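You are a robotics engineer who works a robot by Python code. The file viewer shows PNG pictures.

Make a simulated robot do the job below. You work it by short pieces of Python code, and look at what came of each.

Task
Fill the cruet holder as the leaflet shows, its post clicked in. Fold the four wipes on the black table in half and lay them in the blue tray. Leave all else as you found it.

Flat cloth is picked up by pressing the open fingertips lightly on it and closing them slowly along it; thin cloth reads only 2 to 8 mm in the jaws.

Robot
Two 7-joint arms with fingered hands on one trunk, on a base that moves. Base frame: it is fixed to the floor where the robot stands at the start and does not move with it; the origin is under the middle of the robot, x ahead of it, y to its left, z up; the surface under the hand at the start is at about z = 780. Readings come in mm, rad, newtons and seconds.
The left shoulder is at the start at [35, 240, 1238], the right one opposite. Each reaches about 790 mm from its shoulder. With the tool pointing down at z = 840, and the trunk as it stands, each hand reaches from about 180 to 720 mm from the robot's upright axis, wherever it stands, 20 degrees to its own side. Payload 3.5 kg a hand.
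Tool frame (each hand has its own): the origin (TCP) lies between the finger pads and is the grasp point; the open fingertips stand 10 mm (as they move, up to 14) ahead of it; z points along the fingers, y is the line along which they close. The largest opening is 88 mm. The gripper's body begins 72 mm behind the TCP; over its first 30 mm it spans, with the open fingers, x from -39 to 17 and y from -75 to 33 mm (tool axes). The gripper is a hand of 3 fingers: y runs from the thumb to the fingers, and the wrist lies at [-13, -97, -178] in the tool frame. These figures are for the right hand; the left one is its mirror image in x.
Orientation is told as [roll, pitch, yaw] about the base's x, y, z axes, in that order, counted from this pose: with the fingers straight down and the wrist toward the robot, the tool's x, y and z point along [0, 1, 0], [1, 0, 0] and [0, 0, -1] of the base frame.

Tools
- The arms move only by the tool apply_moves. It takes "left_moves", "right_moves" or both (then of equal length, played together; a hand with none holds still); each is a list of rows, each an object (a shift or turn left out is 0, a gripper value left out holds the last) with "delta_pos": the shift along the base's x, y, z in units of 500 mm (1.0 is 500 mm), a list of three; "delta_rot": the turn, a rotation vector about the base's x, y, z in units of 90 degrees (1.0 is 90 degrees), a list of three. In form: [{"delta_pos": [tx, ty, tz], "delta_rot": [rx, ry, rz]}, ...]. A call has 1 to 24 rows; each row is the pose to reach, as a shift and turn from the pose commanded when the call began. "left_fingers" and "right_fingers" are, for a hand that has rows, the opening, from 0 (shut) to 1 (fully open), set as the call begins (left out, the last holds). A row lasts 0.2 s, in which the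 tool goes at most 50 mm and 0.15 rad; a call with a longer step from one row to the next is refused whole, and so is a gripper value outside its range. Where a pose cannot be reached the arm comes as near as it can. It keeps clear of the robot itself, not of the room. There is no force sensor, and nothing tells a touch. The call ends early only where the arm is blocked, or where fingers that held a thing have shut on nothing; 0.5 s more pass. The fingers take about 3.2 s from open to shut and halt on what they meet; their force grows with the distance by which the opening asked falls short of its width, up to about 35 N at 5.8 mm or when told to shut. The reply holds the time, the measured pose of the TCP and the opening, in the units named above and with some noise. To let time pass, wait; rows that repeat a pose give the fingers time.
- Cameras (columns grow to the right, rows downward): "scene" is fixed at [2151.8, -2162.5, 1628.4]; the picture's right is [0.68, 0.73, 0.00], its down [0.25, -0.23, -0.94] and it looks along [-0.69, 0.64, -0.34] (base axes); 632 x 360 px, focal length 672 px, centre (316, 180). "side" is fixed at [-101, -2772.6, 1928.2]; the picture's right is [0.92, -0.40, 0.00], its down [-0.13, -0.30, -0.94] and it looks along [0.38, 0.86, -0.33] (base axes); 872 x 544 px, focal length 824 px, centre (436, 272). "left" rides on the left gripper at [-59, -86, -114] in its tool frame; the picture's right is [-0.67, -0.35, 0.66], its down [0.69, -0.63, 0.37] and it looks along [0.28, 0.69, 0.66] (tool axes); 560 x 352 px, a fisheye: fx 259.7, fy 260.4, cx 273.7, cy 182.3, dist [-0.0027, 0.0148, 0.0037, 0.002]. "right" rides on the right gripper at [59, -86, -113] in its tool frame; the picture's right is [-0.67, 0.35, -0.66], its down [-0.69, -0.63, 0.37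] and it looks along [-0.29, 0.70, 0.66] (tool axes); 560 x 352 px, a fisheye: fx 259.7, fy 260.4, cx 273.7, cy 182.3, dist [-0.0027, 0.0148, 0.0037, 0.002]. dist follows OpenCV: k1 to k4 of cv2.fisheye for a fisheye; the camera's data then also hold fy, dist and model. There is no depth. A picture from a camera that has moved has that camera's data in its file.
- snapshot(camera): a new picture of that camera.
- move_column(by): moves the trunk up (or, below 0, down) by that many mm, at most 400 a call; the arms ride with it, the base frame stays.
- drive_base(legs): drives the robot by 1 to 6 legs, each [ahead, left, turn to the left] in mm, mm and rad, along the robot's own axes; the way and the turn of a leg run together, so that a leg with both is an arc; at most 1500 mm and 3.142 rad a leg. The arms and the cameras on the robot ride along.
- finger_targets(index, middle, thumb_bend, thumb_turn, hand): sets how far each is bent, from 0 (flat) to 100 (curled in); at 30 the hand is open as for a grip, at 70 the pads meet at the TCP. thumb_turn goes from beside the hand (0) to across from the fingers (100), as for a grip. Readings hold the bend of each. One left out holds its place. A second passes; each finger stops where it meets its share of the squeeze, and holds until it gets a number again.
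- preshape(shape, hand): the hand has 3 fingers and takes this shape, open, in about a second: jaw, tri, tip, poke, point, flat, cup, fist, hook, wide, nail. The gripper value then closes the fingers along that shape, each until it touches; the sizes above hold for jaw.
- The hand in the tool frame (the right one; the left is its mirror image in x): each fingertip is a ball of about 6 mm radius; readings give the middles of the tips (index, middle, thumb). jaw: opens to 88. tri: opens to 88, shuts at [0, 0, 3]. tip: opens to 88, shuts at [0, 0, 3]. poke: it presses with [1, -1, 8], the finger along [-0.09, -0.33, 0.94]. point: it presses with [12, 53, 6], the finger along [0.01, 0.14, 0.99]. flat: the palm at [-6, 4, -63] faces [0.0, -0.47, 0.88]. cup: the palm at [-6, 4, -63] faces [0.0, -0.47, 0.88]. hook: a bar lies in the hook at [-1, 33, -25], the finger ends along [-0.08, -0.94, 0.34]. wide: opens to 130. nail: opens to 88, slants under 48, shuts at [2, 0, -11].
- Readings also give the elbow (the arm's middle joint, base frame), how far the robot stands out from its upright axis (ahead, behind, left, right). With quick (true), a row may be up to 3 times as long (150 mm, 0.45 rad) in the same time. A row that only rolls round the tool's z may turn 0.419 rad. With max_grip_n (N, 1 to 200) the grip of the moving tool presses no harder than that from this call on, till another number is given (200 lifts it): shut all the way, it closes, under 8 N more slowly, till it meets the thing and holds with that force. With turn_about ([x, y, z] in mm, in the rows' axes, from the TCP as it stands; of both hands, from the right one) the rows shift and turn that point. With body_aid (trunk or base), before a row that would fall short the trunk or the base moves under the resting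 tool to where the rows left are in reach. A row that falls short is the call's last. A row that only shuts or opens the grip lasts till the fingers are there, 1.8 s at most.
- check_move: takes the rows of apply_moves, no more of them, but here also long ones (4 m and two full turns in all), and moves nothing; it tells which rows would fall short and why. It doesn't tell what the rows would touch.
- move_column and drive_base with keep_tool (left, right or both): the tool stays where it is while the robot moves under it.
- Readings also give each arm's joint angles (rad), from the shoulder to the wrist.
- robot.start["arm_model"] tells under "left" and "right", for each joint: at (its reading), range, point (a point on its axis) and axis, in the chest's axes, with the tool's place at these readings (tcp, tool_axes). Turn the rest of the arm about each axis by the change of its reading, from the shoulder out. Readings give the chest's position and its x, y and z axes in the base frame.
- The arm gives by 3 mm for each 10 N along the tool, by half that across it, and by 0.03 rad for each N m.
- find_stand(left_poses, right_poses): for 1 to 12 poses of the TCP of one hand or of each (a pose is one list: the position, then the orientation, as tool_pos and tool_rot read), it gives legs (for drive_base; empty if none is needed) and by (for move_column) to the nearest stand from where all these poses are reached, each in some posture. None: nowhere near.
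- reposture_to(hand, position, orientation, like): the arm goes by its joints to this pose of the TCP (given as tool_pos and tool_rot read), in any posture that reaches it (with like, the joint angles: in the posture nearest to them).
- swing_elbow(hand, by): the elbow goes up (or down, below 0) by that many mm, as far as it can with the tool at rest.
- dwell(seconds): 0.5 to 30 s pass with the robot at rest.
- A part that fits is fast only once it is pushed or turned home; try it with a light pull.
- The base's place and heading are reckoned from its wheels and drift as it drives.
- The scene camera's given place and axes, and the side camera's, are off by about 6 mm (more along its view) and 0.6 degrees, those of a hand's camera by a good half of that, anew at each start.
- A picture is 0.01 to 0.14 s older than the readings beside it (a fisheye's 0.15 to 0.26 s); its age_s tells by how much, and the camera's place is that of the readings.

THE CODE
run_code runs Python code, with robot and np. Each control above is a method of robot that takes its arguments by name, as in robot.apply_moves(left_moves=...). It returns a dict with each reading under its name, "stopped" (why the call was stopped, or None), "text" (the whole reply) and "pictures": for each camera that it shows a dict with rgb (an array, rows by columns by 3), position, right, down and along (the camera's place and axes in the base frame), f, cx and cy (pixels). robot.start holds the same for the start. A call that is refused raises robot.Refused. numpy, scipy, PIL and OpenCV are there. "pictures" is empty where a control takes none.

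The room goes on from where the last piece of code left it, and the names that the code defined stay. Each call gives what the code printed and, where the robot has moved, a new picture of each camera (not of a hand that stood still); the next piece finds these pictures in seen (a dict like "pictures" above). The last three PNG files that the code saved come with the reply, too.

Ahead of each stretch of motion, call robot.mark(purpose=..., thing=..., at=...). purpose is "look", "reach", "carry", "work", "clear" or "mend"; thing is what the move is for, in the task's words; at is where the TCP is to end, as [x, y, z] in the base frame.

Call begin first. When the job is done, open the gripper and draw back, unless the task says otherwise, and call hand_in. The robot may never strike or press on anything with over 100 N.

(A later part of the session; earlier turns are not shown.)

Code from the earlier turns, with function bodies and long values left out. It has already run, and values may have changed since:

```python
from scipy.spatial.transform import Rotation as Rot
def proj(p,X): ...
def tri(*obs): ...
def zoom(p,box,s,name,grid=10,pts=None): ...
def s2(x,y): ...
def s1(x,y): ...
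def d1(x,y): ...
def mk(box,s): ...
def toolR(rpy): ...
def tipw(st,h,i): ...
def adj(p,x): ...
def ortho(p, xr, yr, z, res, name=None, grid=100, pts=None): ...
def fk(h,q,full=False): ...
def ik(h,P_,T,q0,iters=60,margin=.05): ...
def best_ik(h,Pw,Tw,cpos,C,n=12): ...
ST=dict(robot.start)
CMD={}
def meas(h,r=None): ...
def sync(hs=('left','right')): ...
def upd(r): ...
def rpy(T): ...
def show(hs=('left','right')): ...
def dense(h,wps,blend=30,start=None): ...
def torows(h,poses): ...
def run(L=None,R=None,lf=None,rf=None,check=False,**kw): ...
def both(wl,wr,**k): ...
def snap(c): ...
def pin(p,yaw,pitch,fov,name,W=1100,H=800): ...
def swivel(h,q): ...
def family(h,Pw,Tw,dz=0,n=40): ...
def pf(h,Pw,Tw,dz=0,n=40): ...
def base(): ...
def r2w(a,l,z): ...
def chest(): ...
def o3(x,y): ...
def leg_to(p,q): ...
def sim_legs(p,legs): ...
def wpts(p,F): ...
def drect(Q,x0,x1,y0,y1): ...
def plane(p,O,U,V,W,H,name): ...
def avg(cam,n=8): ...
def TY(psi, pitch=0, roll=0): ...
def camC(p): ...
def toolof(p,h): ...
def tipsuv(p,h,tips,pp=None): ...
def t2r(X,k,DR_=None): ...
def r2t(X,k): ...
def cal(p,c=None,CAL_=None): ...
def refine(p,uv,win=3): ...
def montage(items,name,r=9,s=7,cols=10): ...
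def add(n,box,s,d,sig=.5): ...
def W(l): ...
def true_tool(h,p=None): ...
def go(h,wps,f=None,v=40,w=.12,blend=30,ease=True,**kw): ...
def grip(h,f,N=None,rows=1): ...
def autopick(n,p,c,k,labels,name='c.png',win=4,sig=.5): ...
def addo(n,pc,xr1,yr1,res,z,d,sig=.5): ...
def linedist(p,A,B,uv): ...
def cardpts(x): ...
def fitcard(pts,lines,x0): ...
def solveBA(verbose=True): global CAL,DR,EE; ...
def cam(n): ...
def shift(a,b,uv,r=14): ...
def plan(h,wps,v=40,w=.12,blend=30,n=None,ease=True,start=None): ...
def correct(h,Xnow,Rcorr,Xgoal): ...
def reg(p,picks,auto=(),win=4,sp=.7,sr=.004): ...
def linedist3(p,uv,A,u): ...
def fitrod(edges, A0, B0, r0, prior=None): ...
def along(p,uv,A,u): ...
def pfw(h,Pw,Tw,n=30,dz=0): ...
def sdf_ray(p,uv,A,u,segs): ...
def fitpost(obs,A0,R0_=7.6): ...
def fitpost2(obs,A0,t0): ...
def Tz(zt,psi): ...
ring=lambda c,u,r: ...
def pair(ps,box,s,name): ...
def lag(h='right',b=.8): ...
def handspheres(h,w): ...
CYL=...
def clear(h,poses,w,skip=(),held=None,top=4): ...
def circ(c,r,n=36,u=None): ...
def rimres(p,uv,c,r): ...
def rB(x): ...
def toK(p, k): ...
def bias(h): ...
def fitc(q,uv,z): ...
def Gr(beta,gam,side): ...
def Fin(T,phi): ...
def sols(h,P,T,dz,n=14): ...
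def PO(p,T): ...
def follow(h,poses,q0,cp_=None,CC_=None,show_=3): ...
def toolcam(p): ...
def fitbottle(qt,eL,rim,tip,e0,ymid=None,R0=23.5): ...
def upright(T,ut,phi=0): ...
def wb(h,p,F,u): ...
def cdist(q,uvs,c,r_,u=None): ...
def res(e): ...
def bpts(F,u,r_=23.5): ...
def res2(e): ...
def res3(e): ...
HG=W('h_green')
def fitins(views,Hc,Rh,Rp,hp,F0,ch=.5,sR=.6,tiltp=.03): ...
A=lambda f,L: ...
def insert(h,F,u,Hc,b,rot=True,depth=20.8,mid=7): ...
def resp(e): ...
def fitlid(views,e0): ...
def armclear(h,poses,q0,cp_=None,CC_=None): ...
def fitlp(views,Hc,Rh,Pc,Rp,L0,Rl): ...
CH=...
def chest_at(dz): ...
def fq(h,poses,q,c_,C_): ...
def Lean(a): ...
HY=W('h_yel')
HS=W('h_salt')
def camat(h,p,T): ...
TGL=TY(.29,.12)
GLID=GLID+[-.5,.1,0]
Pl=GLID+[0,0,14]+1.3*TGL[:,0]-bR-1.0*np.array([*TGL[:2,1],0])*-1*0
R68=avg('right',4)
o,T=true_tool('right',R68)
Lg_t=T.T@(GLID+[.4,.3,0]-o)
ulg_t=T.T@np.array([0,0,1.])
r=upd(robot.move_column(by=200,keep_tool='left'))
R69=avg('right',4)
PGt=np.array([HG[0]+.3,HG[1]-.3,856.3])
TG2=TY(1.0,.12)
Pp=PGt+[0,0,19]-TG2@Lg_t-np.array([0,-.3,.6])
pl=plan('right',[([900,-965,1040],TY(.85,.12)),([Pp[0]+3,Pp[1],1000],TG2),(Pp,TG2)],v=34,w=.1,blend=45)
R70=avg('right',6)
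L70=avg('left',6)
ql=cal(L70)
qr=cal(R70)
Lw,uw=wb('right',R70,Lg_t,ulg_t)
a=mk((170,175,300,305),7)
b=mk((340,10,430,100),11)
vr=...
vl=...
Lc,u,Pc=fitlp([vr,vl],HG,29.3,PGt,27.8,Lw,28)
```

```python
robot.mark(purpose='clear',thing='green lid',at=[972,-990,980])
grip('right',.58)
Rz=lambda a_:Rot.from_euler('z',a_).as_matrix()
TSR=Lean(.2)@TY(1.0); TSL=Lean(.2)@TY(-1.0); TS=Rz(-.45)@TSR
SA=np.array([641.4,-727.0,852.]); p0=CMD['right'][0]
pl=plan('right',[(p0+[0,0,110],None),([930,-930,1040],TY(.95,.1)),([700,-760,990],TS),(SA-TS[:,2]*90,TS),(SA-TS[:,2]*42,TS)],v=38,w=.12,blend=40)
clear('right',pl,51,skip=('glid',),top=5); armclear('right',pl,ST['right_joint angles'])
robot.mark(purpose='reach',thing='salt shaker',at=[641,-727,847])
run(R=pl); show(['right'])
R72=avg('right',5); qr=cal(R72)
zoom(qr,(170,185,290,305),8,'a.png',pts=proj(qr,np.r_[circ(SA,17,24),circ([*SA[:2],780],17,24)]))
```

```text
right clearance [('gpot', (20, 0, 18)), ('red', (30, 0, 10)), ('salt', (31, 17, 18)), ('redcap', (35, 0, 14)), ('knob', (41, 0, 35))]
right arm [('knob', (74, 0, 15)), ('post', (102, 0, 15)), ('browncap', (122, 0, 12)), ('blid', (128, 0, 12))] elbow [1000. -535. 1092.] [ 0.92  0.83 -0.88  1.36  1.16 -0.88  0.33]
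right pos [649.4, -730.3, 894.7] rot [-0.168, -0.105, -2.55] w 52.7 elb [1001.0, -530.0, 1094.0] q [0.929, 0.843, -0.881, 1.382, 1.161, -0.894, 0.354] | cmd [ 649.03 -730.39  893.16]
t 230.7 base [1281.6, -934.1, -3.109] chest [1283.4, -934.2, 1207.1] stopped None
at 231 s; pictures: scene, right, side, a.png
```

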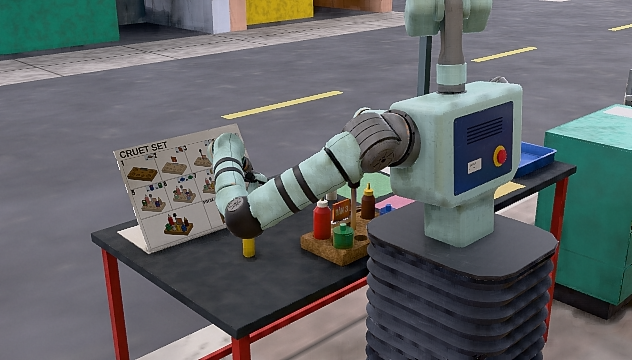

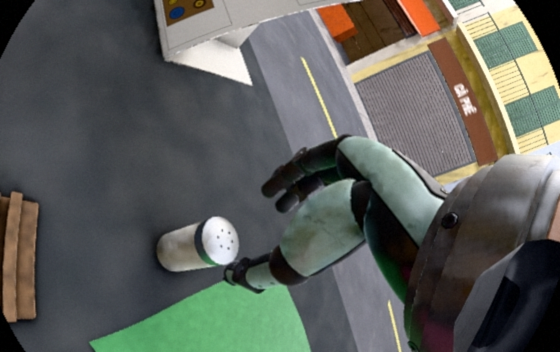

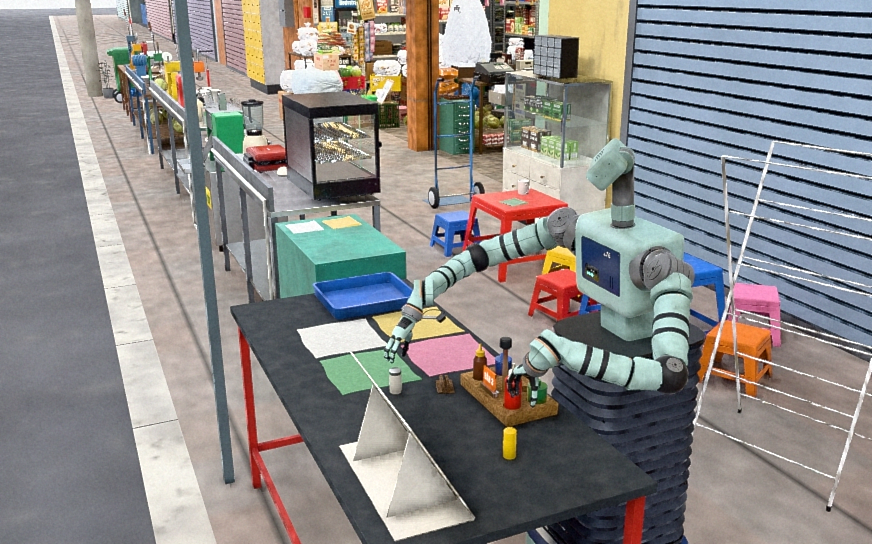

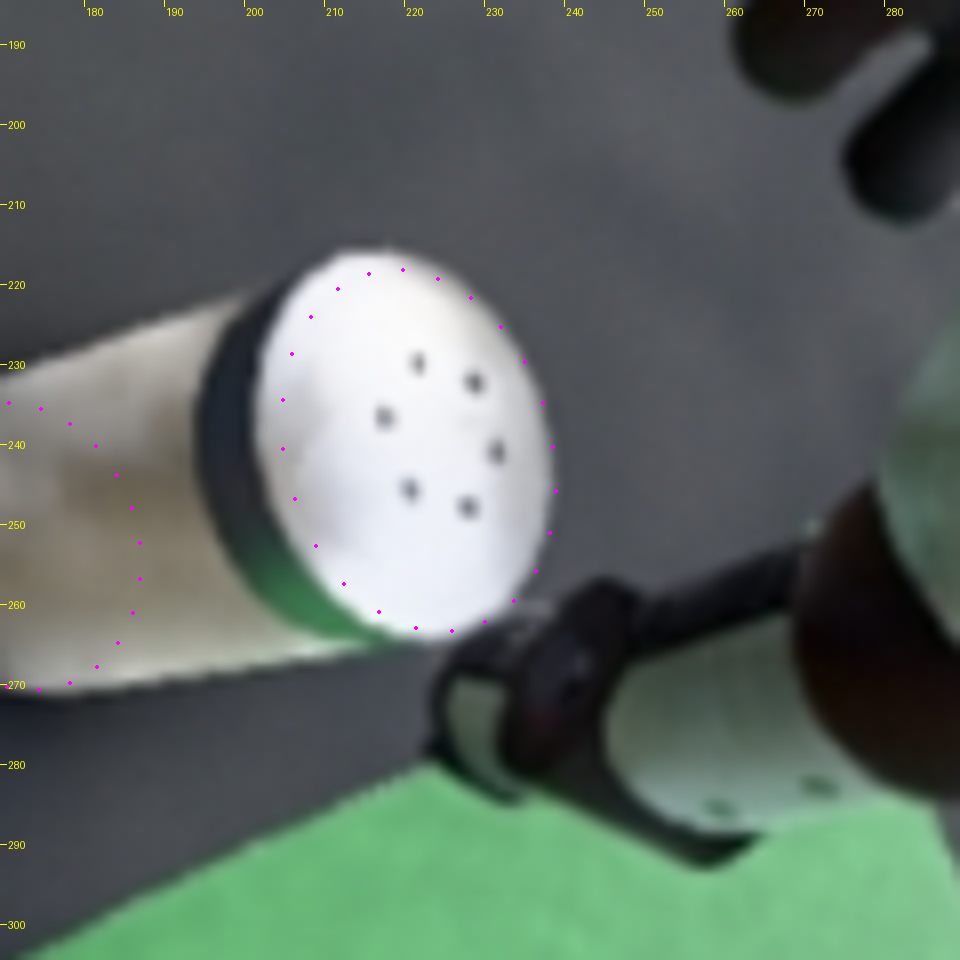

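```python
a=mk((170,185,290,305),8)
zoom(qr,(145,205,255,290),9,'a.png')
sh=A(a,[(345,250),(290,290),(256,400),(265,490),(310,590),(380,632),(440,640),(510,610),(552,490),(530,380),(470,290),(410,255)])
for z in(845,848,851): print(z,fitc(qr,sh,z))
hol=A(a,[(418,362),(474,383),(497,452),(468,507),(410,490),(385,417)])
for z in(852,854,856): print(z,fitc(qr,hol,z))
print(W('salt_holes'),W('salt_top'))
```

```text
845 (array([ 636.59, -727.36,   19.3 ]), 0.32)
848 (array([ 639.39, -727.59,   18.91]), 0.32)
851 (array([ 642.19, -727.82,   18.51]), 0.31)
852 (array([ 638.87, -727.68,    7.13]), 0.04)
854 (array([ 640.8 , -727.83,    7.02]), 0.04)
856 (array([ 642.73, -727.99,    6.92]), 0.04)
[ 640.48 -726.8   853.37] [ 641.35 -727.47  852.22]
at 231 s; pictures: a.png
```

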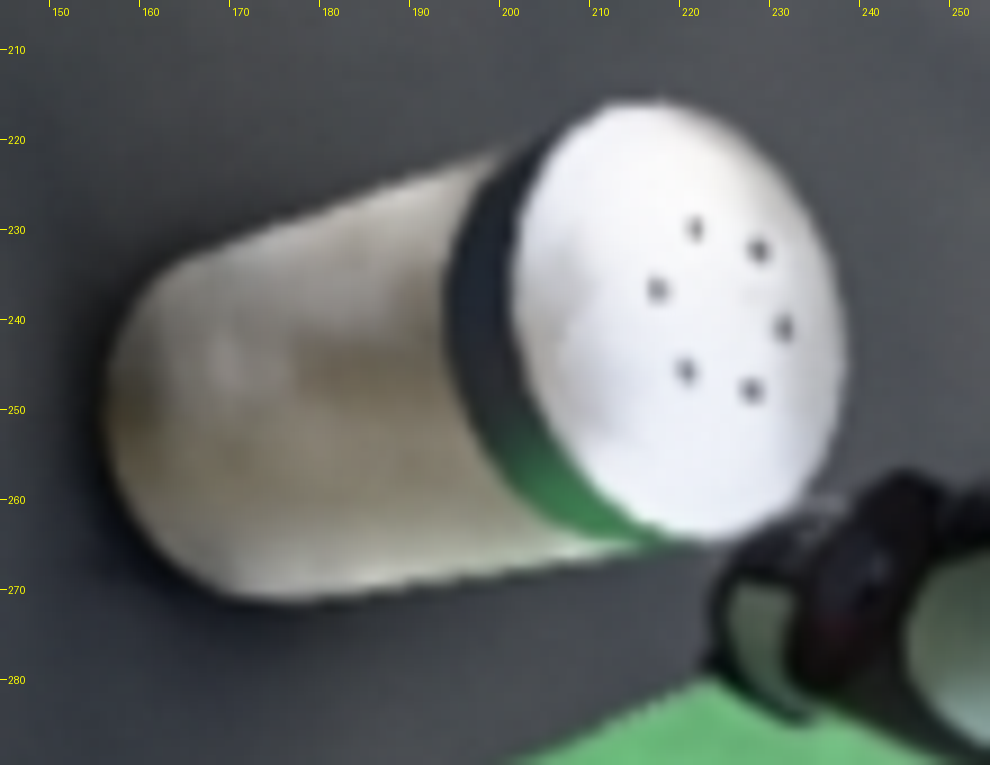

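```python
b=mk((145,205,255,290),9)
cf,_=fitc(qr,A(b,[(180,262),(125,315),(103,400),(125,510),(190,580),(270,603)]),780); print(cf)
SA=np.array([(cf[0]+641.2)/2,(cf[1]-727.7)/2,850.])
o,T=true_tool('right',R72); bR=o-CMD['right'][0]; print(bR,SA)
Ps=np.array([*SA[:2],841.5])-3*TS[:,2]+1.5*TS[:,0]-bR
go('right',[(Ps+[0,0,18],TS),(Ps,TS)],v=18,blend=8); print(lag('right',0))
grip('right',0,N=5); show(['right']); print(ST['right_fingertips'],ST['right_bend'])
R73=avg('right',4); qr=cal(R73)
zoom(qr,(160,170,310,300),6.5,'a.png',pts=proj(qr,np.r_[circ(SA,18,24),circ([*SA[:2],780],18,24)]))
```

```text
[ 640.32 -727.61   18.68]
[-0.2   0.57  1.53] [ 640.76 -727.65  850.  ]
0.9
right pos [642.7, -729.6, 843.7] rot [-0.168, -0.105, -2.55] w 28.8 elb [1000.0, -549.0, 1072.0] q [0.895, 0.754, -0.904, 1.225, 1.114, -0.763, 0.243] | cmd [ 642.31 -729.7   842.66]
t 233.5 base [1281.6, -934.1, -3.109] chest [1283.2, -934.2, 1207.0] stopped None
[[4.8, 17.1, 4.2], [-8.6, 18.0, 3.0], [1.3, -25.4, 1.9]] [59.0, 59.0, 55.0, 100.0]
at 234 s; pictures: scene, right, side, a.png
```

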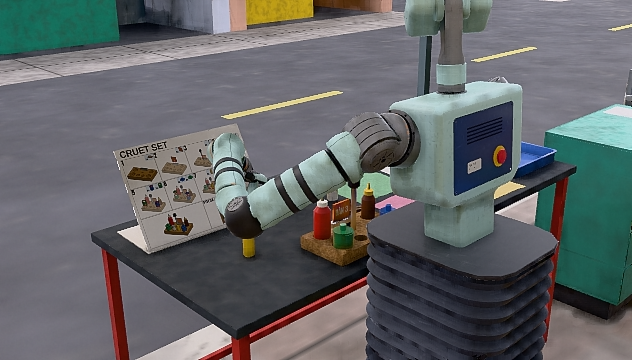

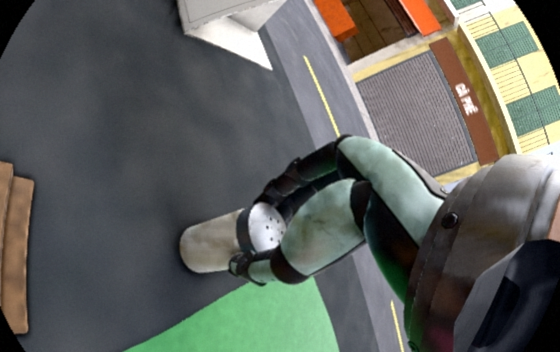

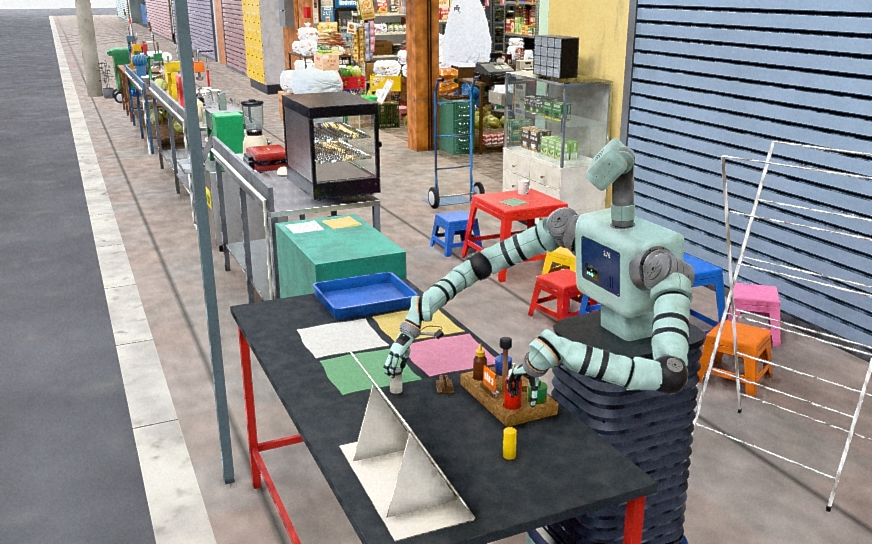

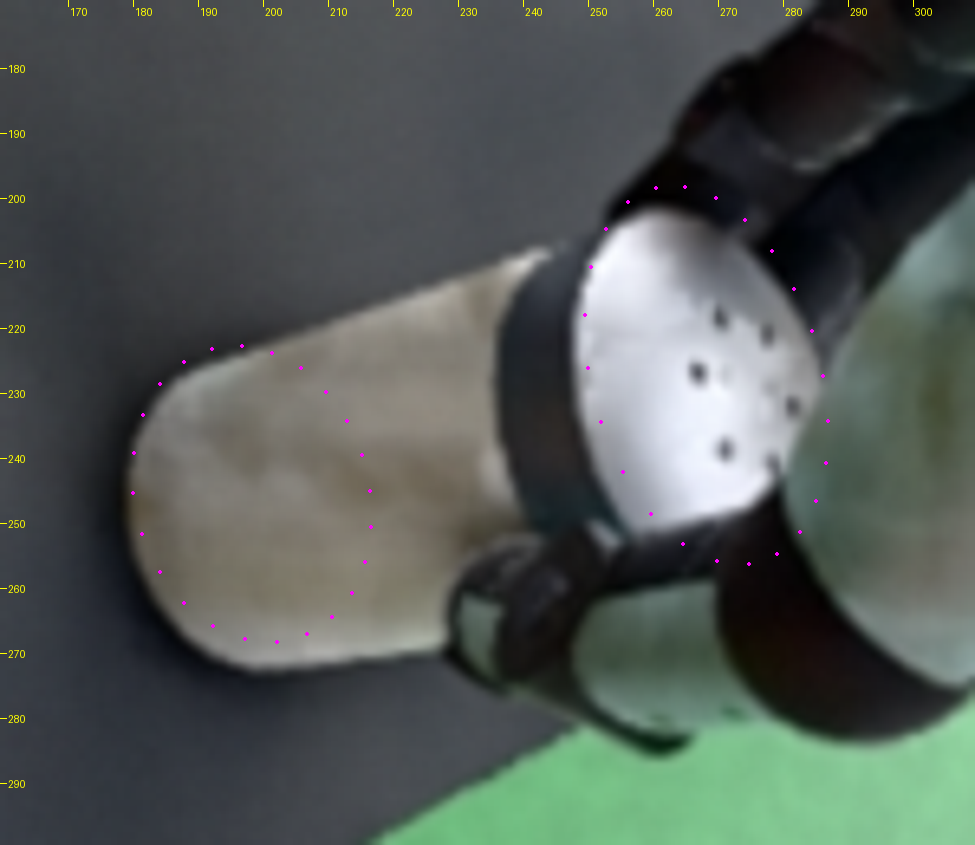

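```python
del CYL['salt']
a=mk((160,170,310,300),6.5)
cf,_=fitc(qr,A(a,[(200,368),(150,410),(127,490),(142,570),(190,642),(260,672)]),780); cs,_=fitc(qr,A(a,[(660,207),(610,228),(578,300),(578,400),(610,500),(740,238),(800,305)]),850); print(cf,cs)
o,T=true_tool('right',R73); SF=np.array([*((cf[:2]+cs[:2])/2),779.5]); Fs_t=T.T@(SF-o); us_t=T.T@np.array([0,0,1.]); print(Fs_t,us_t)
TF=Rz(.05)@TSR; Pp=HS+[0,0,13]-TF@Fs_t-np.array([0,0,1.3])
pl=plan('right',[(Ps+[3,0,70],TS),([800,-880,1030],Rz(.1)@TSR),([925,-952,1048],Rz(.3)@TSR),([Pp[0]+2,Pp[1]-8,995],Rz(.25)@TSR),(Pp+[0,0,25],TF),(Pp,TF)],v=32,w=.1,blend=35)
print(len(pl),Pp); clear('right',pl,29,top=5)
def heldclear(poses,F_t,u_t,r_,h_,skip=()):
    out={}
    for k,(p,T) in enumerate(poses):
        X=np.concatenate([circ(p+T@(F_t+t*u_t),r_,12,T@u_t) for t in np.linspace(0,h_,8)]+[[p+T@F_t]])
        for n,(c,r,z0,z1) in CYL.items():
            if n in skip: continue
            a_=np.linalg.norm(X[:,:2]-c,axis=1)-r;b_=np.maximum(z0-X[:,2],X[:,2]-z1)
            d=np.minimum(np.maximum(a_,b_),0)+np.hypot(np.maximum(a_,0),np.maximum(b_,0))
            if d.min()<out.get(n,(1e9,))[0]: out[n]=(round(float(d.min())),k)
    print('held',sorted(out.items(),key=lambda kv:kv[1][0])[:4])
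heldclear(pl,Fs_t,us_t,18,72); armclear('right',pl,ST['right_joint angles']); follow('right',pl,ST['right_joint angles'],show_=4); run(R=pl,check=True)
```

```text
[ 641.66 -725.07   18.89] [ 642.21 -724.92   19.21]
[ 7.09 -8.74 63.33] [-0.16  0.1  -0.98]
22 [ 973.66 -925.22  892.14]
right clearance [('knob', (23, 20, 31)), ('gpot', (27, 21, 0)), ('glid', (30, 21, 0)), ('post', (40, 21, 31)), ('red', (50, 21, 11))]
held [('knob', (8, 13)), ('gpot', (21, 21)), ('post', (31, 15)), ('glid', (37, 18))]
right arm [('knob', (102, 21, 15)), ('table', (103, 17, 7)), ('post', (128, 21, 15)), ('blid', (133, 21, 13))] elbow [1203. -645.  909.] [ 0.11  0.24 -0.66  2.36  0.79 -1.74  0.28]
0 [ 0.91  0.78 -0.89  1.26  1.13 -0.79  0.26] 0.0 0.0 dq 0.04 sw 74 [ 998. -546. 1078.]
4 [ 0.96  0.93 -0.87  1.64  1.27 -1.01  0.38] 0.0 0.0 dq 0.09 sw 76 [1002. -516. 1115.]
8 [ 1.05  0.95 -0.88  1.93  1.43 -1.15  0.41] 0.0 0.0 dq 0.06 sw 77 [ 991. -517. 1140.]
12 [ 1.15  0.9  -0.93  2.2   1.46 -1.27  0.6 ] 0.0 0.0 dq 0.07 sw 78 [ 972. -538. 1151.]
16 [ 0.79  0.63 -0.8   2.46  1.31 -1.71  0.78] 0.2 0.0 dq 0.34 sw 57 [1011. -576. 1033.]
20 [ 0.07  0.17 -0.62  2.37  0.8  -1.78  0.22] 0.0 0.0 dq 0.09 sw 11 [1217. -664.  905.]
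21 [ 0.06  0.17 -0.63  2.36  0.79 -1.77  0.21] 0.0 0.0 dq 0.02 sw 12 [1218. -663.  905.]
every row is in reach
right fingertips at the last pose, as now bent (base frame): [[970.0, -943.0, 890.0], [957.0, -938.0, 894.0], [985.0, -903.0, 889.0]]
at 234 s; pictures: scene, side
```

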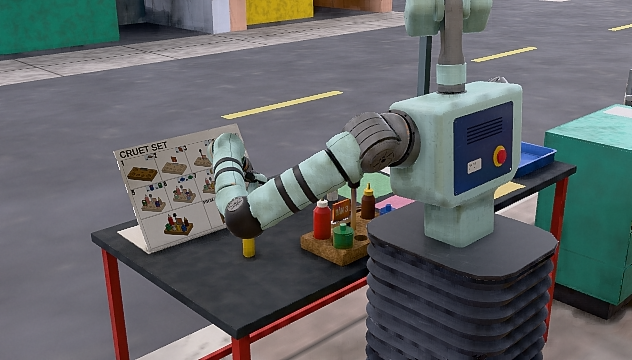

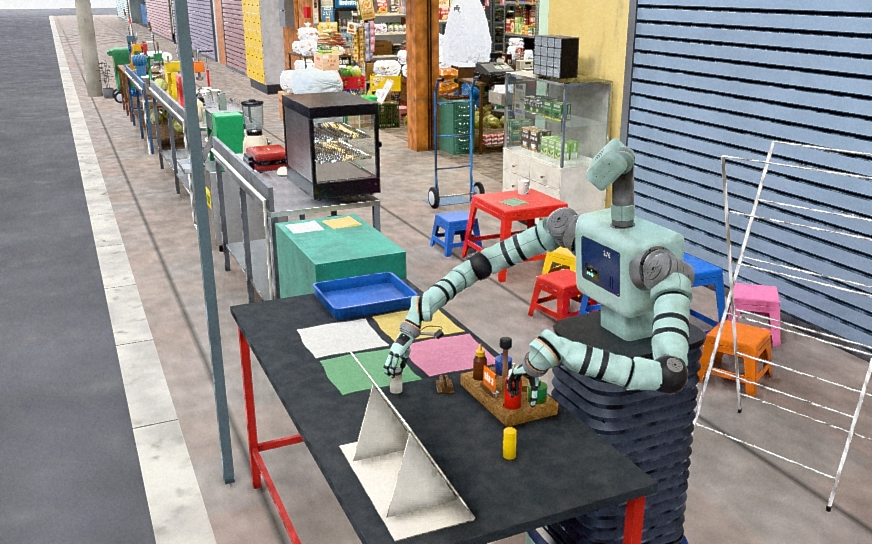

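```python
TF=Rz(.12)@TSR; Pp=HS+[0,0,13]-TF@Fs_t-np.array([0,0,1.3])
pl=plan('right',[(Ps+[3,0,70],TS),([790,-890,1030],Rz(.1)@TSR),([900,-965,1055],Rz(.35)@TSR),([972,-955,1035],Rz(.4)@TSR),([Pp[0]+1,Pp[1]-8,960],Rz(.3)@TSR),(Pp+[0,0,20],TF),(Pp,TF)],v=32,w=.1,blend=30)
print(len(pl),Pp); clear('right',pl+[(Pp-[0,0,34],TF)],29,top=5); clear('right',[(Pp-[0,0,34],TF)],43,top=3)
heldclear(pl,Fs_t,us_t,18,72); armclear('right',pl,ST['right_joint angles']); follow('right',pl,ST['right_joint angles'],show_=2); run(R=pl,check=True)
```

```text
23 [ 973.89 -925.05  892.14]
right clearance [('gpot', (5, 23, 1)), ('glid', (17, 23, 4)), ('knob', (23, 21, 31)), ('post', (34, 23, 31)), ('red', (46, 23, 14))]
right clearance [('gpot', (1, 0, 1)), ('glid', (13, 0, 4)), ('knob', (24, 0, 31))]
held [('gpot', (21, 22)), ('knob', (27, 19)), ('post', (36, 22)), ('glid', (36, 19))]
right arm [('knob', (99, 22, 15)), ('post', (126, 22, 15)), ('blid', (140, 22, 14)), ('browncap', (141, 22, 14))] elbow [1041. -540. 1028.] [ 0.71  0.75 -1.18  2.38  0.75 -1.34  0.87]
0 [ 0.91  0.78 -0.89  1.27  1.13 -0.8   0.26] 0.0 0.0 dq 0.04 sw 74 [ 998. -546. 1079.]
2 [ 0.95  0.87 -0.87  1.45  1.21 -0.94  0.36] 0.0 0.0 dq 0.1 sw 75 [ 997. -528. 1104.]
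4 [ 0.97  0.91 -0.87  1.64  1.28 -1.02  0.38] 0.0 0.0 dq 0.09 sw 76 [ 999. -519. 1115.]
6 [ 1.01  0.93 -0.88  1.78  1.35 -1.09  0.39] 0.0 0.0 dq 0.07 sw 76 [ 994. -519. 1127.]
8 [ 1.08  0.92 -0.89  1.9   1.43 -1.16  0.41] 0.0 0.0 dq 0.05 sw 76 [ 984. -527. 1139.]
10 [ 1.14  0.89 -0.91  2.01  1.49 -1.22  0.44] 0.0 0.0 dq 0.06 sw 77 [ 972. -539. 1149.]
12 [ 1.19  0.84 -0.94  2.12  1.5  -1.26  0.53] 0.0 0.0 dq 0.06 sw 77 [ 961. -555. 1153.]
14 [ 1.22  0.79 -0.97  2.25  1.48 -1.31  0.63] 0.0 0.0 dq 0.08 sw 78 [ 953. -570. 1154.]
16 [ 1.14  0.8  -1.03  2.43  1.35 -1.35  0.76] 0.0 0.0 dq 0.09 sw 77 [ 964. -561. 1132.]
18 [ 0.93  0.81 -1.1   2.45  1.09 -1.34  0.77] 0.0 0.0 dq 0.13 sw 74 [ 997. -543. 1084.]
20 [ 0.75  0.76 -1.16  2.42  0.81 -1.4   0.91] 0.0 0.0 dq 0.14 sw 67 [1032. -542. 1037.]
22 [ 0.71  0.75 -1.18  2.38  0.75 -1.34  0.87] 0.0 0.0 dq 0.01 sw 67 [1041. -540. 1028.]
every row is in reach
right fingertips at the last pose, as now bent (base frame): [[971.0, -943.0, 890.0], [958.0, -938.0, 894.0], [984.0, -902.0, 889.0]]
at 234 s; pictures: scene, side
```

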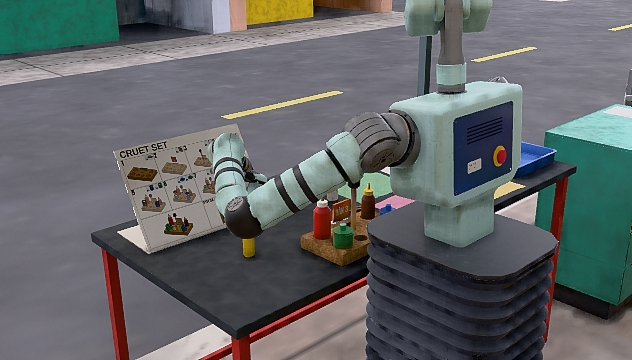

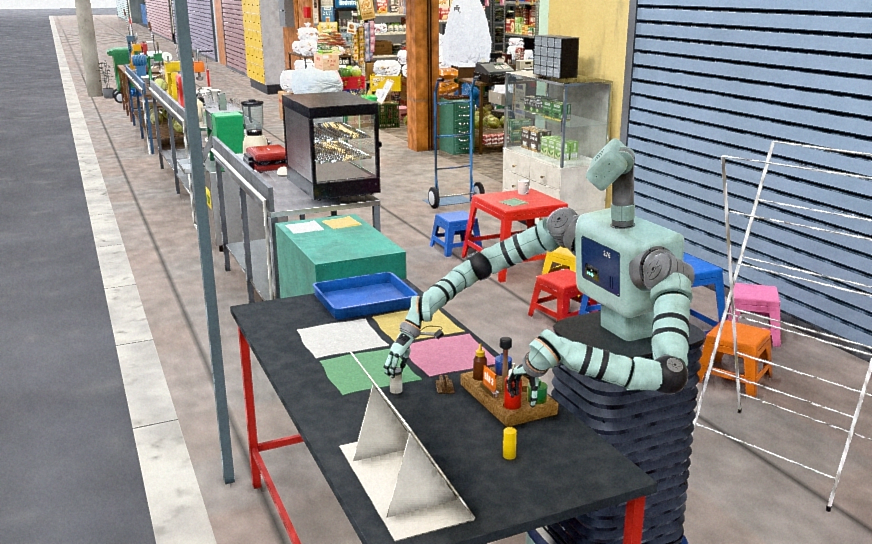

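```python
TF=Rz(0.0)@TSR; Pp=HS+[0,0,12]-TF@Fs_t-np.array([0,0,1.3])
pl=plan('right',[(Ps+[3,0,70],TS),([790,-890,1030],Rz(.1)@TSR),([900,-965,1055],Rz(.35)@TSR),([970,-955,1035],Rz(.42)@TSR),([Pp[0],Pp[1]-9,960],Rz(.32)@TSR),(Pp+[0,0,20],Rz(.08)@TSR),(Pp,TF)],v=32,w=.1,blend=30)
print(len(pl)); armclear('right',pl,ST['right_joint angles'])
robot.mark(purpose='carry',thing='salt shaker',at=[973,-925,858])
run(R=pl); show(['right']); print(ST['right_fingertips'])
R74=avg('right',6); L74=avg('left',6); qr=cal(R74); ql=cal(L74)
Fw,uw=wb('right',R74,Fs_t,us_t); print(Fw,uw,HS)
zoom(qr,(150,180,300,310),6.5,'a.png',pts=proj(qr,np.r_[circ(Fw+70.5*uw,17.7,24,uw),circ(Fw,17.7,24,uw),circ(HS,19.2,24)]))
zoom(ql,(315,0,385,65),13,'b.png',pts=proj(ql,np.r_[circ(Fw+70.5*uw,17.7,18,uw),circ(Fw,17.7,18,uw),circ(HS,19.2,18)]))
```

```text
24
right arm [('knob', (103, 23, 15)), ('post', (129, 23, 15)), ('blid', (139, 23, 13)), ('browncap', (143, 0, 14))] elbow [1048. -551. 1013.] [ 0.67  0.7  -1.17  2.39  0.7  -1.48  1.01]
right pos [974.2, -925.8, 892.1] rot [-0.169, -0.11, -2.098] w 27.6 elb [1047.0, -550.0, 1014.0] q [0.686, 0.696, -1.18, 2.395, 0.707, -1.496, 1.025] | cmd [ 973.49 -925.34  891.14]
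t 238.8 base [1281.6, -934.1, -3.109] chest [1283.9, -934.7, 1206.2] stopped None
[[4.8, 17.1, 4.2], [-8.6, 18.0, 3.0], [0.2, -25.9, 3.1]]
[ 971.39 -921.97  827.91] [0. 0. 1.] [ 971.27 -921.88  816.25]
at 239 s; pictures: scene, right, side, a.png, b.png
```

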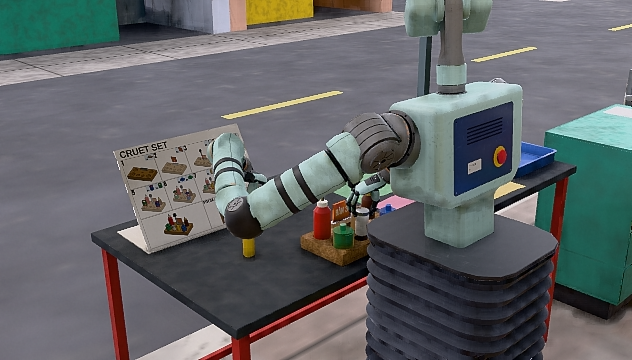

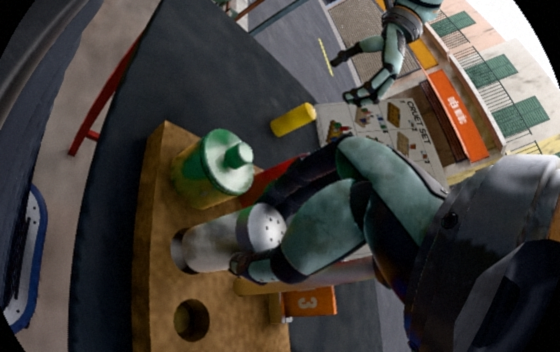

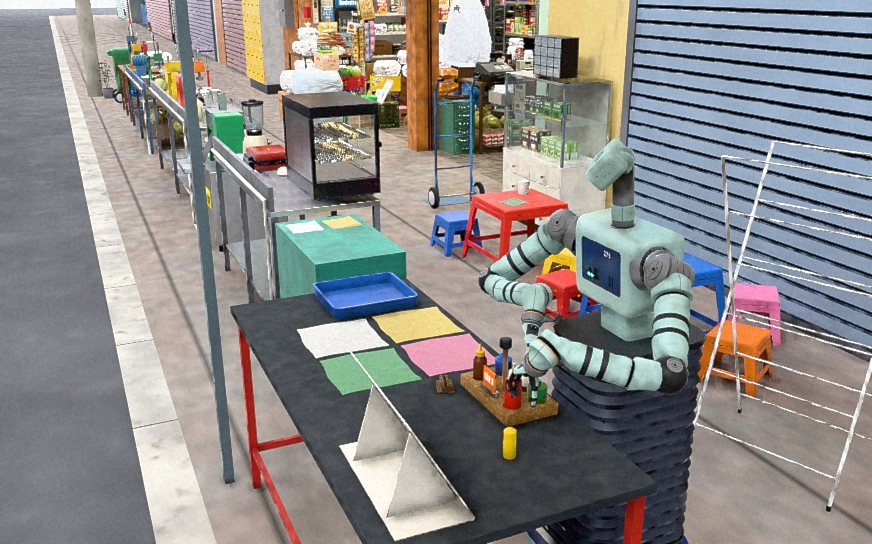

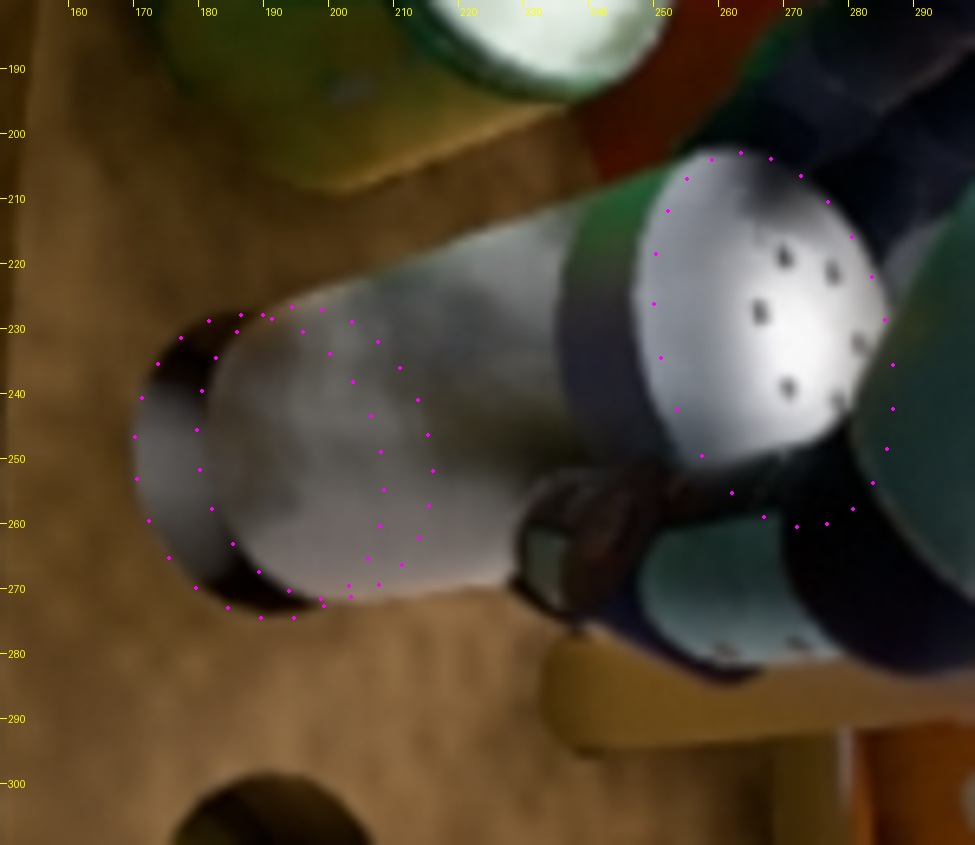

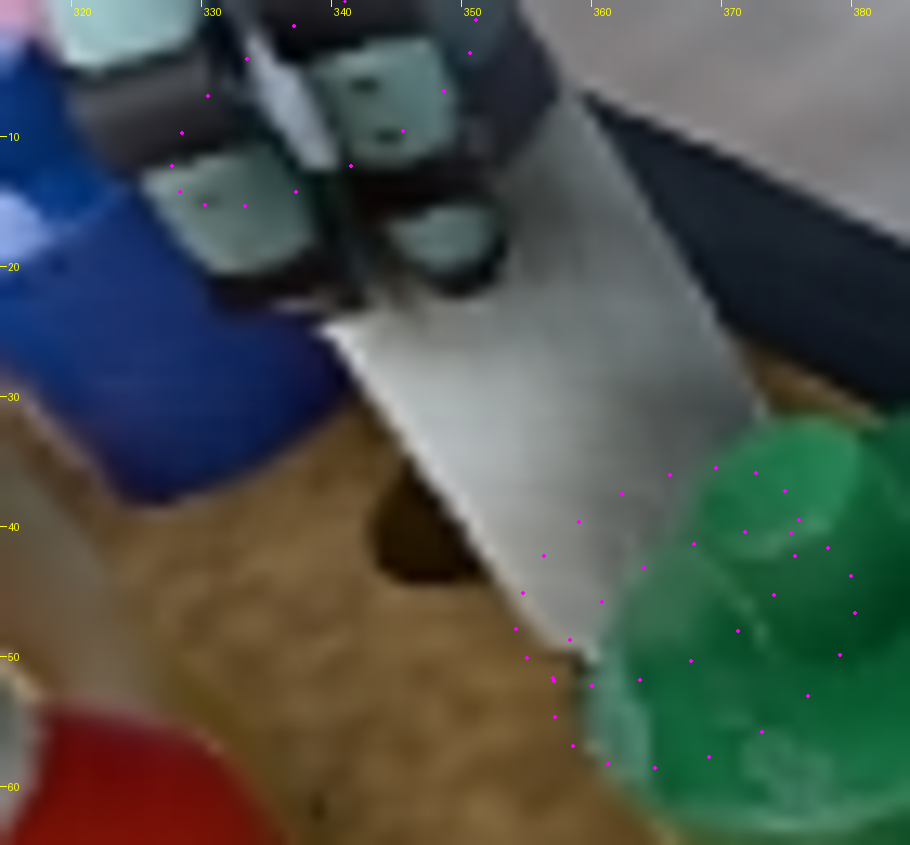

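```python
a=mk((150,180,300,310),6.5); b=mk((315,0,385,65),13); c=mk((340,10,430,100),11)
vr=dict(q=qr,s=.6,hole=A(a,[(245,310),(185,330),(145,385),(132,450),(150,530),(205,592),(270,616),(320,609)]),foot=A(a,[(245,325),(212,375),(202,440),(218,515),(265,572),(320,598)]),
  edge=A(a,[(300,297),(420,253),(560,203),(380,598),(490,585)]),rim=A(a,[(730,146),(675,170),(642,240),(637,330),(660,420),(800,178),(865,250)]),circ=[(HY,17.0,A(a,[(175,840),(215,790),(275,771),(340,795),(372,840)]))])
vl=dict(q=ql,edge=A(b,[(335,345),(430,478),(535,635),(580,100),(670,250),(765,410)]),circ=[(HG,29.3,A(c,[(385,790),(440,848),(540,872),(660,848),(770,778),(830,690),(836,620)])),(HY,17.0,A(b,[(368,525),(385,570),(430,585),(400,470)]))])
F,u,e=fitins([vr,vl],HS,19.2,17.7,70.5,Fw)
if np.hypot(*(HS-F)[:2])<3 and np.hypot(*u[:2])<.035:
    b0=lag('right',0); l,Pend,T1=insert('right',F,u,HS,b0,rot=True,mid=6)
    R75=avg('right',3); pair([R74,R75],(160,180,310,300),3.6,'a.png')
```

```text
foot [ 971.8  -921.35  829.11] +- [0.66 0.43 1.05] tilt [33.15 12.44] Rp,Rh,h [18.03 19.46 70.25] to go [ -0.53  -0.54 -12.86] rms 0.44 max 1.1
  cam [-0.04  0.28  0.11] [ 0.57 -1.23 -1.36]
  cam [-0.58  0.74  0.25] [2.13 2.05 2.16]
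at 239 s; pictures: none, as the robot has not moved
```

```python
u2=np.array([u[0]*.85,u[1]*.85,1]); u2/=np.linalg.norm(u2)
b0=lag('right',0); l,Pend,T1=insert('right',F,u2,HS,b0,rot=True,mid=7)
R75=avg('right',3); pair([R74,R75],(160,180,310,300),3.6,'a.png'); clear('right',[(Pend,T1)],29)
```

```text
lag 0.4 w 27.6
right clearance [('gpot', (4, 0, 1)), ('glid', (16, 0, 4)), ('knob', (21, 0, 31)), ('post', (31, 0, 31))]
at 240 s; pictures: scene, right, side, a.png
```

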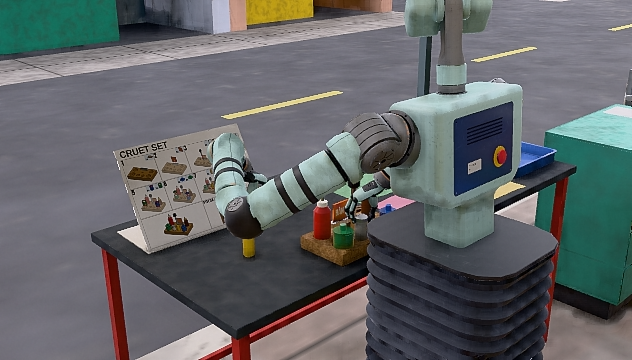

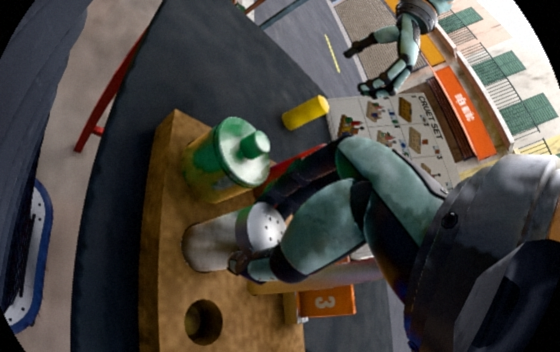

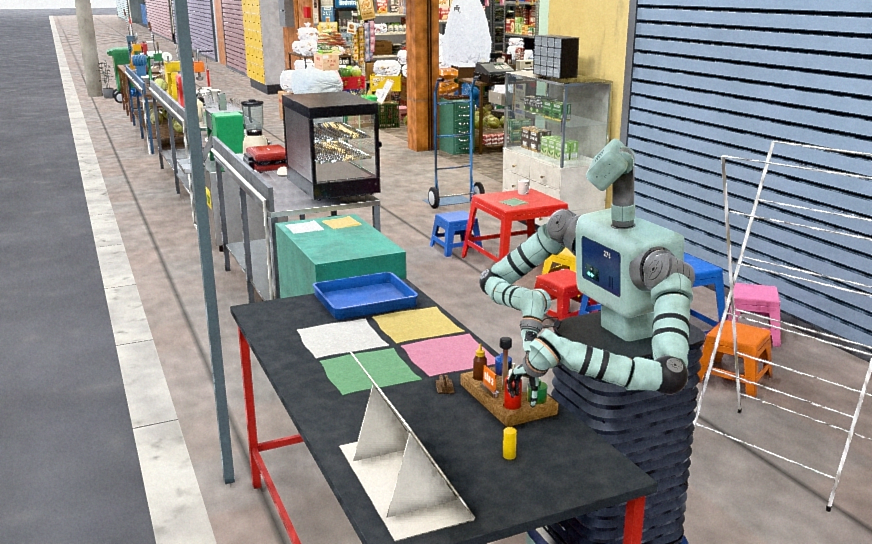

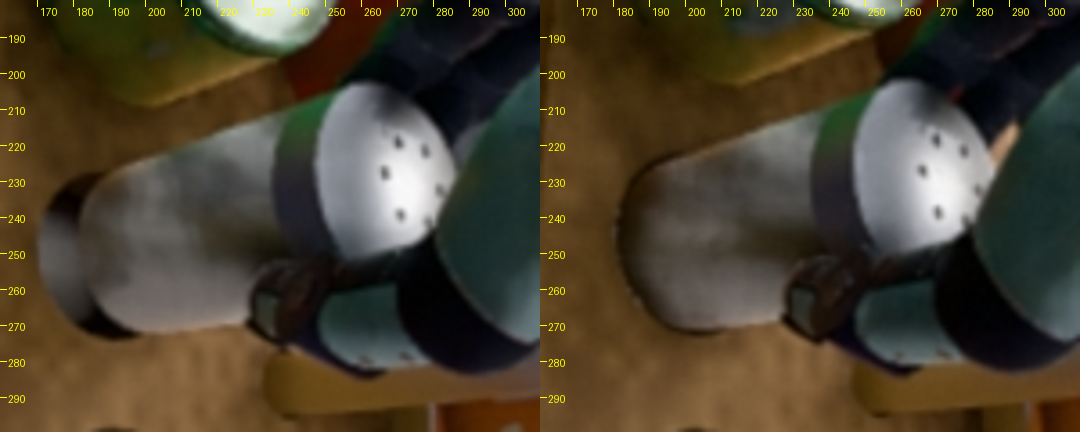

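```python
go('right',[(Pend,T1)],v=5); print('lag',lag('right',b0))
robot.mark(purpose='clear',thing='salt shaker',at=[975,-925,900])
r=upd(robot.finger_targets(index=55,middle=55,thumb_bend=48,hand='right')); print(ST['right_fingertips'],ST['right_bend'],ST['right_width'])
go('right',[(Pend+[0,0,32],T1)],v=14); show(['right'])
CYL['salt']=(HS[:2].copy(),18,795,869)
R76=avg('right',3); zoom(R76,(150,130,330,310),5,'a.png')
```

```text
lag 0.2
[[4.7, 21.9, 4.1], [-9.0, 22.5, 3.0], [-0.8, -31.5, 2.8]] [55.0, 55.0, 48.0, 100.0] 38.9
right pos [971.8, -927.0, 890.9] rot [-0.155, -0.084, -2.1] w 39.8 elb [1043.0, -554.0, 1014.0] q [0.7, 0.684, -1.168, 2.374, 0.757, -1.51, 1.019] | cmd [ 971.21 -926.53  889.45]
t 244.0 base [1281.6, -934.1, -3.109] chest [1284.0, -934.7, 1206.2] stopped None
at 244 s; pictures: scene, right, side, a.png
```

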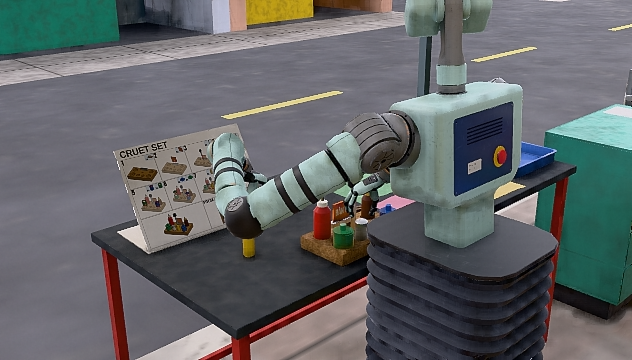

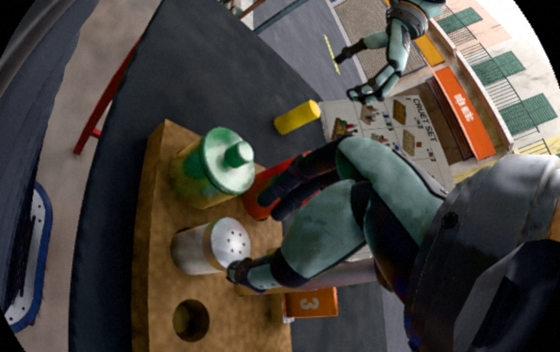

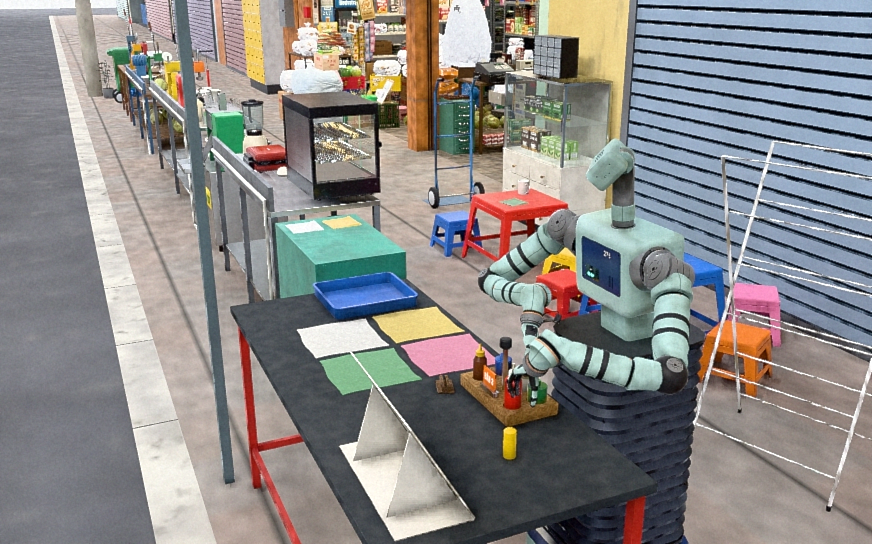

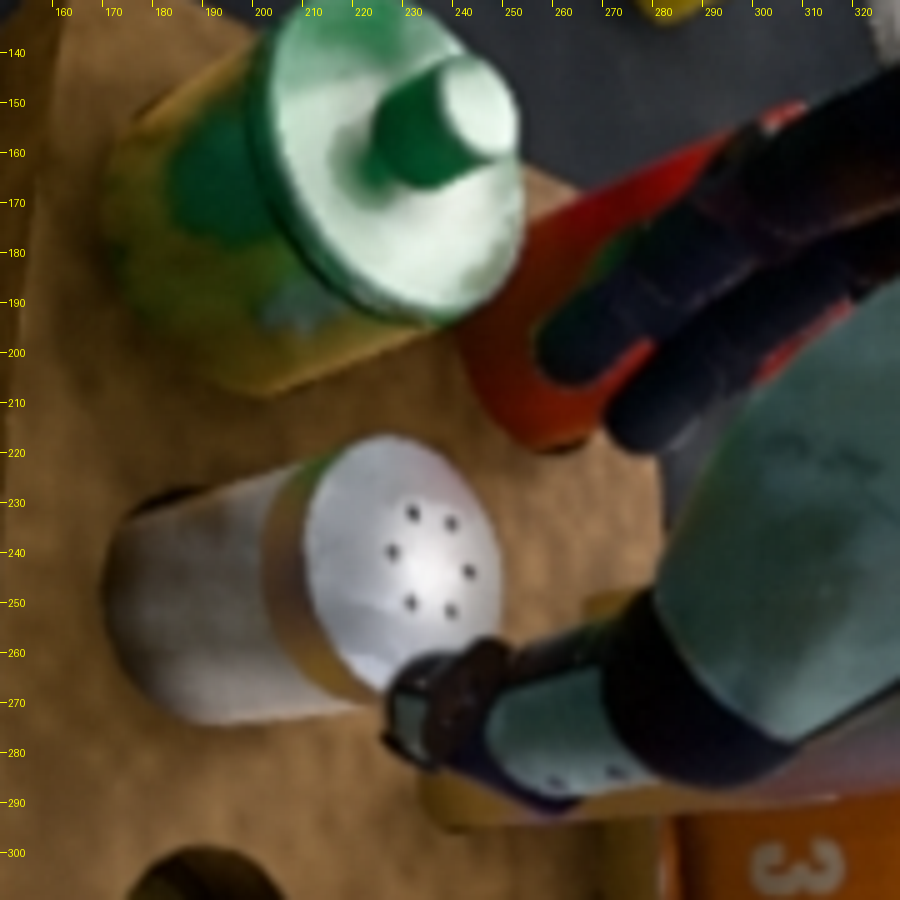

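```python
YA=np.array([789.3,-1171.9,857.]); p0=CMD['right'][0]
wr=[([968,-935,960],Lean(.1)@TY(1.2)),([950,-925,1025],TY(1.3)),([880,-800,1035],TY(1.3)),([850,-675,1000],TY(1.25))]
wl=[(YA-TSL[:,2]*75,TSL),(YA-TSL[:,2]*40,TSL)]
b_=both(wl,wr,v=32,w=.12,blend=30); print(len(b_['L']))
clear('right',b_['R'],42); clear('left',b_['L'],52); armclear('right',b_['R'],ST['right_joint angles']); armclear('left',b_['L'],ST['left_joint angles'])
follow('right',b_['R'],ST['right_joint angles'],show_=2)
r=run(**b_,check=True)
if 'every row is in reach' in r['text']:
    robot.mark(purpose='reach',thing='yellow shaker',at=[789,-1172,850])
    run(**b_,rf=.5); show()
    L77=avg('left',5); ql=cal(L77)
    zoom(ql,(285,200,425,310),7,'a.png',pts=proj(ql,np.r_[circ(YA,16,24),circ([*YA[:2],780],16,24)]))
```

```text
15
right clearance [('knob', (21, 0, 31)), ('salt', (28, 0, 18)), ('glid', (32, 0, 0)), ('gpot', (39, 0, 0))]
left clearance [('yellow', (31, 14, 18)), ('redcap', (125, 0, 5)), ('red', (127, 0, 2)), ('gpot', (183, 0, 0))]
right arm [('knob', (105, 0, 15)), ('post', (133, 0, 15)), ('browncap', (148, 0, 13)), ('blid', (151, 0, 13))] elbow [1107. -423. 1176.] [ 0.67  1.39 -0.57  1.93  2.22 -1.26 -0.36]
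left arm [('table', (178, 14, 7)), ('yellow', (182, 14, 15)), ('redcap', (229, 14, 15)), ('red', (243, 14, 15))] elbow [ 1132. -1374.  1003.] [ 0.41  0.77 -0.3   1.83  1.44 -1.3  -0.18]
0 [ 0.76  0.71 -1.14  2.39  0.87 -1.49  0.99] 0.0 0.0 dq 0.11 sw 65 [1028. -554. 1030.]
2 [ 0.97  0.77 -1.04  2.39  1.26 -1.45  0.88] 0.0 0.0 dq 0.2 sw 73 [ 986. -555. 1088.]
4 [ 1.11  0.89 -0.93  2.32  1.65 -1.38  0.68] 0.0 0.0 dq 0.19 sw 77 [ 976. -537. 1142.]
6 [ 1.04  1.06 -0.83  2.27  1.81 -1.32  0.42] 0.0 0.0 dq 0.13 sw 78 [1007. -494. 1156.]
8 [ 0.95  1.19 -0.74  2.17  1.97 -1.3   0.16] 0.0 0.0 dq 0.13 sw 79 [1037. -464. 1167.]
10 [ 0.82  1.3  -0.66  2.09  2.08 -1.27 -0.07] 0.0 0.0 dq 0.11 sw 81 [1072. -440. 1172.]
12 [ 0.69  1.38 -0.59  1.98  2.19 -1.25 -0.3 ] 0.0 0.0 dq 0.11 sw 84 [1101. -425. 1176.]
14 [ 0.66  1.39 -0.57  1.94  2.22 -1.26 -0.36] 0.0 0.0 dq 0.01 sw 84 [1107. -423. 1176.]
every row is in reach
left fingertips at the last pose, as now bent (base frame): [[782.0, -1142.0, 895.0], [771.0, -1150.0, 897.0], [815.0, -1199.0, 891.0]]
right fingertips at the last pose, as now bent (base frame): [[848.0, -699.0, 997.0], [835.0, -694.0, 998.0], [858.0, -646.0, 999.0]]
left pos [797.6, -1171.8, 896.5] rot [0.171, -0.11, 2.162] w 52.2 elb [1136.0, -1373.0, 1005.0] q [0.4, 0.771, -0.286, 1.84, 1.447, -1.299, -0.19] | cmd [  797.24 -1171.65   896.2 ]
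right pos [850.5, -675.8, 1001.6] rot [-0.005, -0.002, -1.859] w 44.2 elb [1109.0, -420.0, 1173.0] q [0.654, 1.384, -0.548, 1.948, 2.204, -1.274, -0.333] | cmd [ 850. -675. 1000.]
t 248.0 base [1281.6, -934.1, -3.109] chest [1284.2, -933.6, 1206.8] stopped None
at 248 s; pictures: scene, right, left, side, a.png
```

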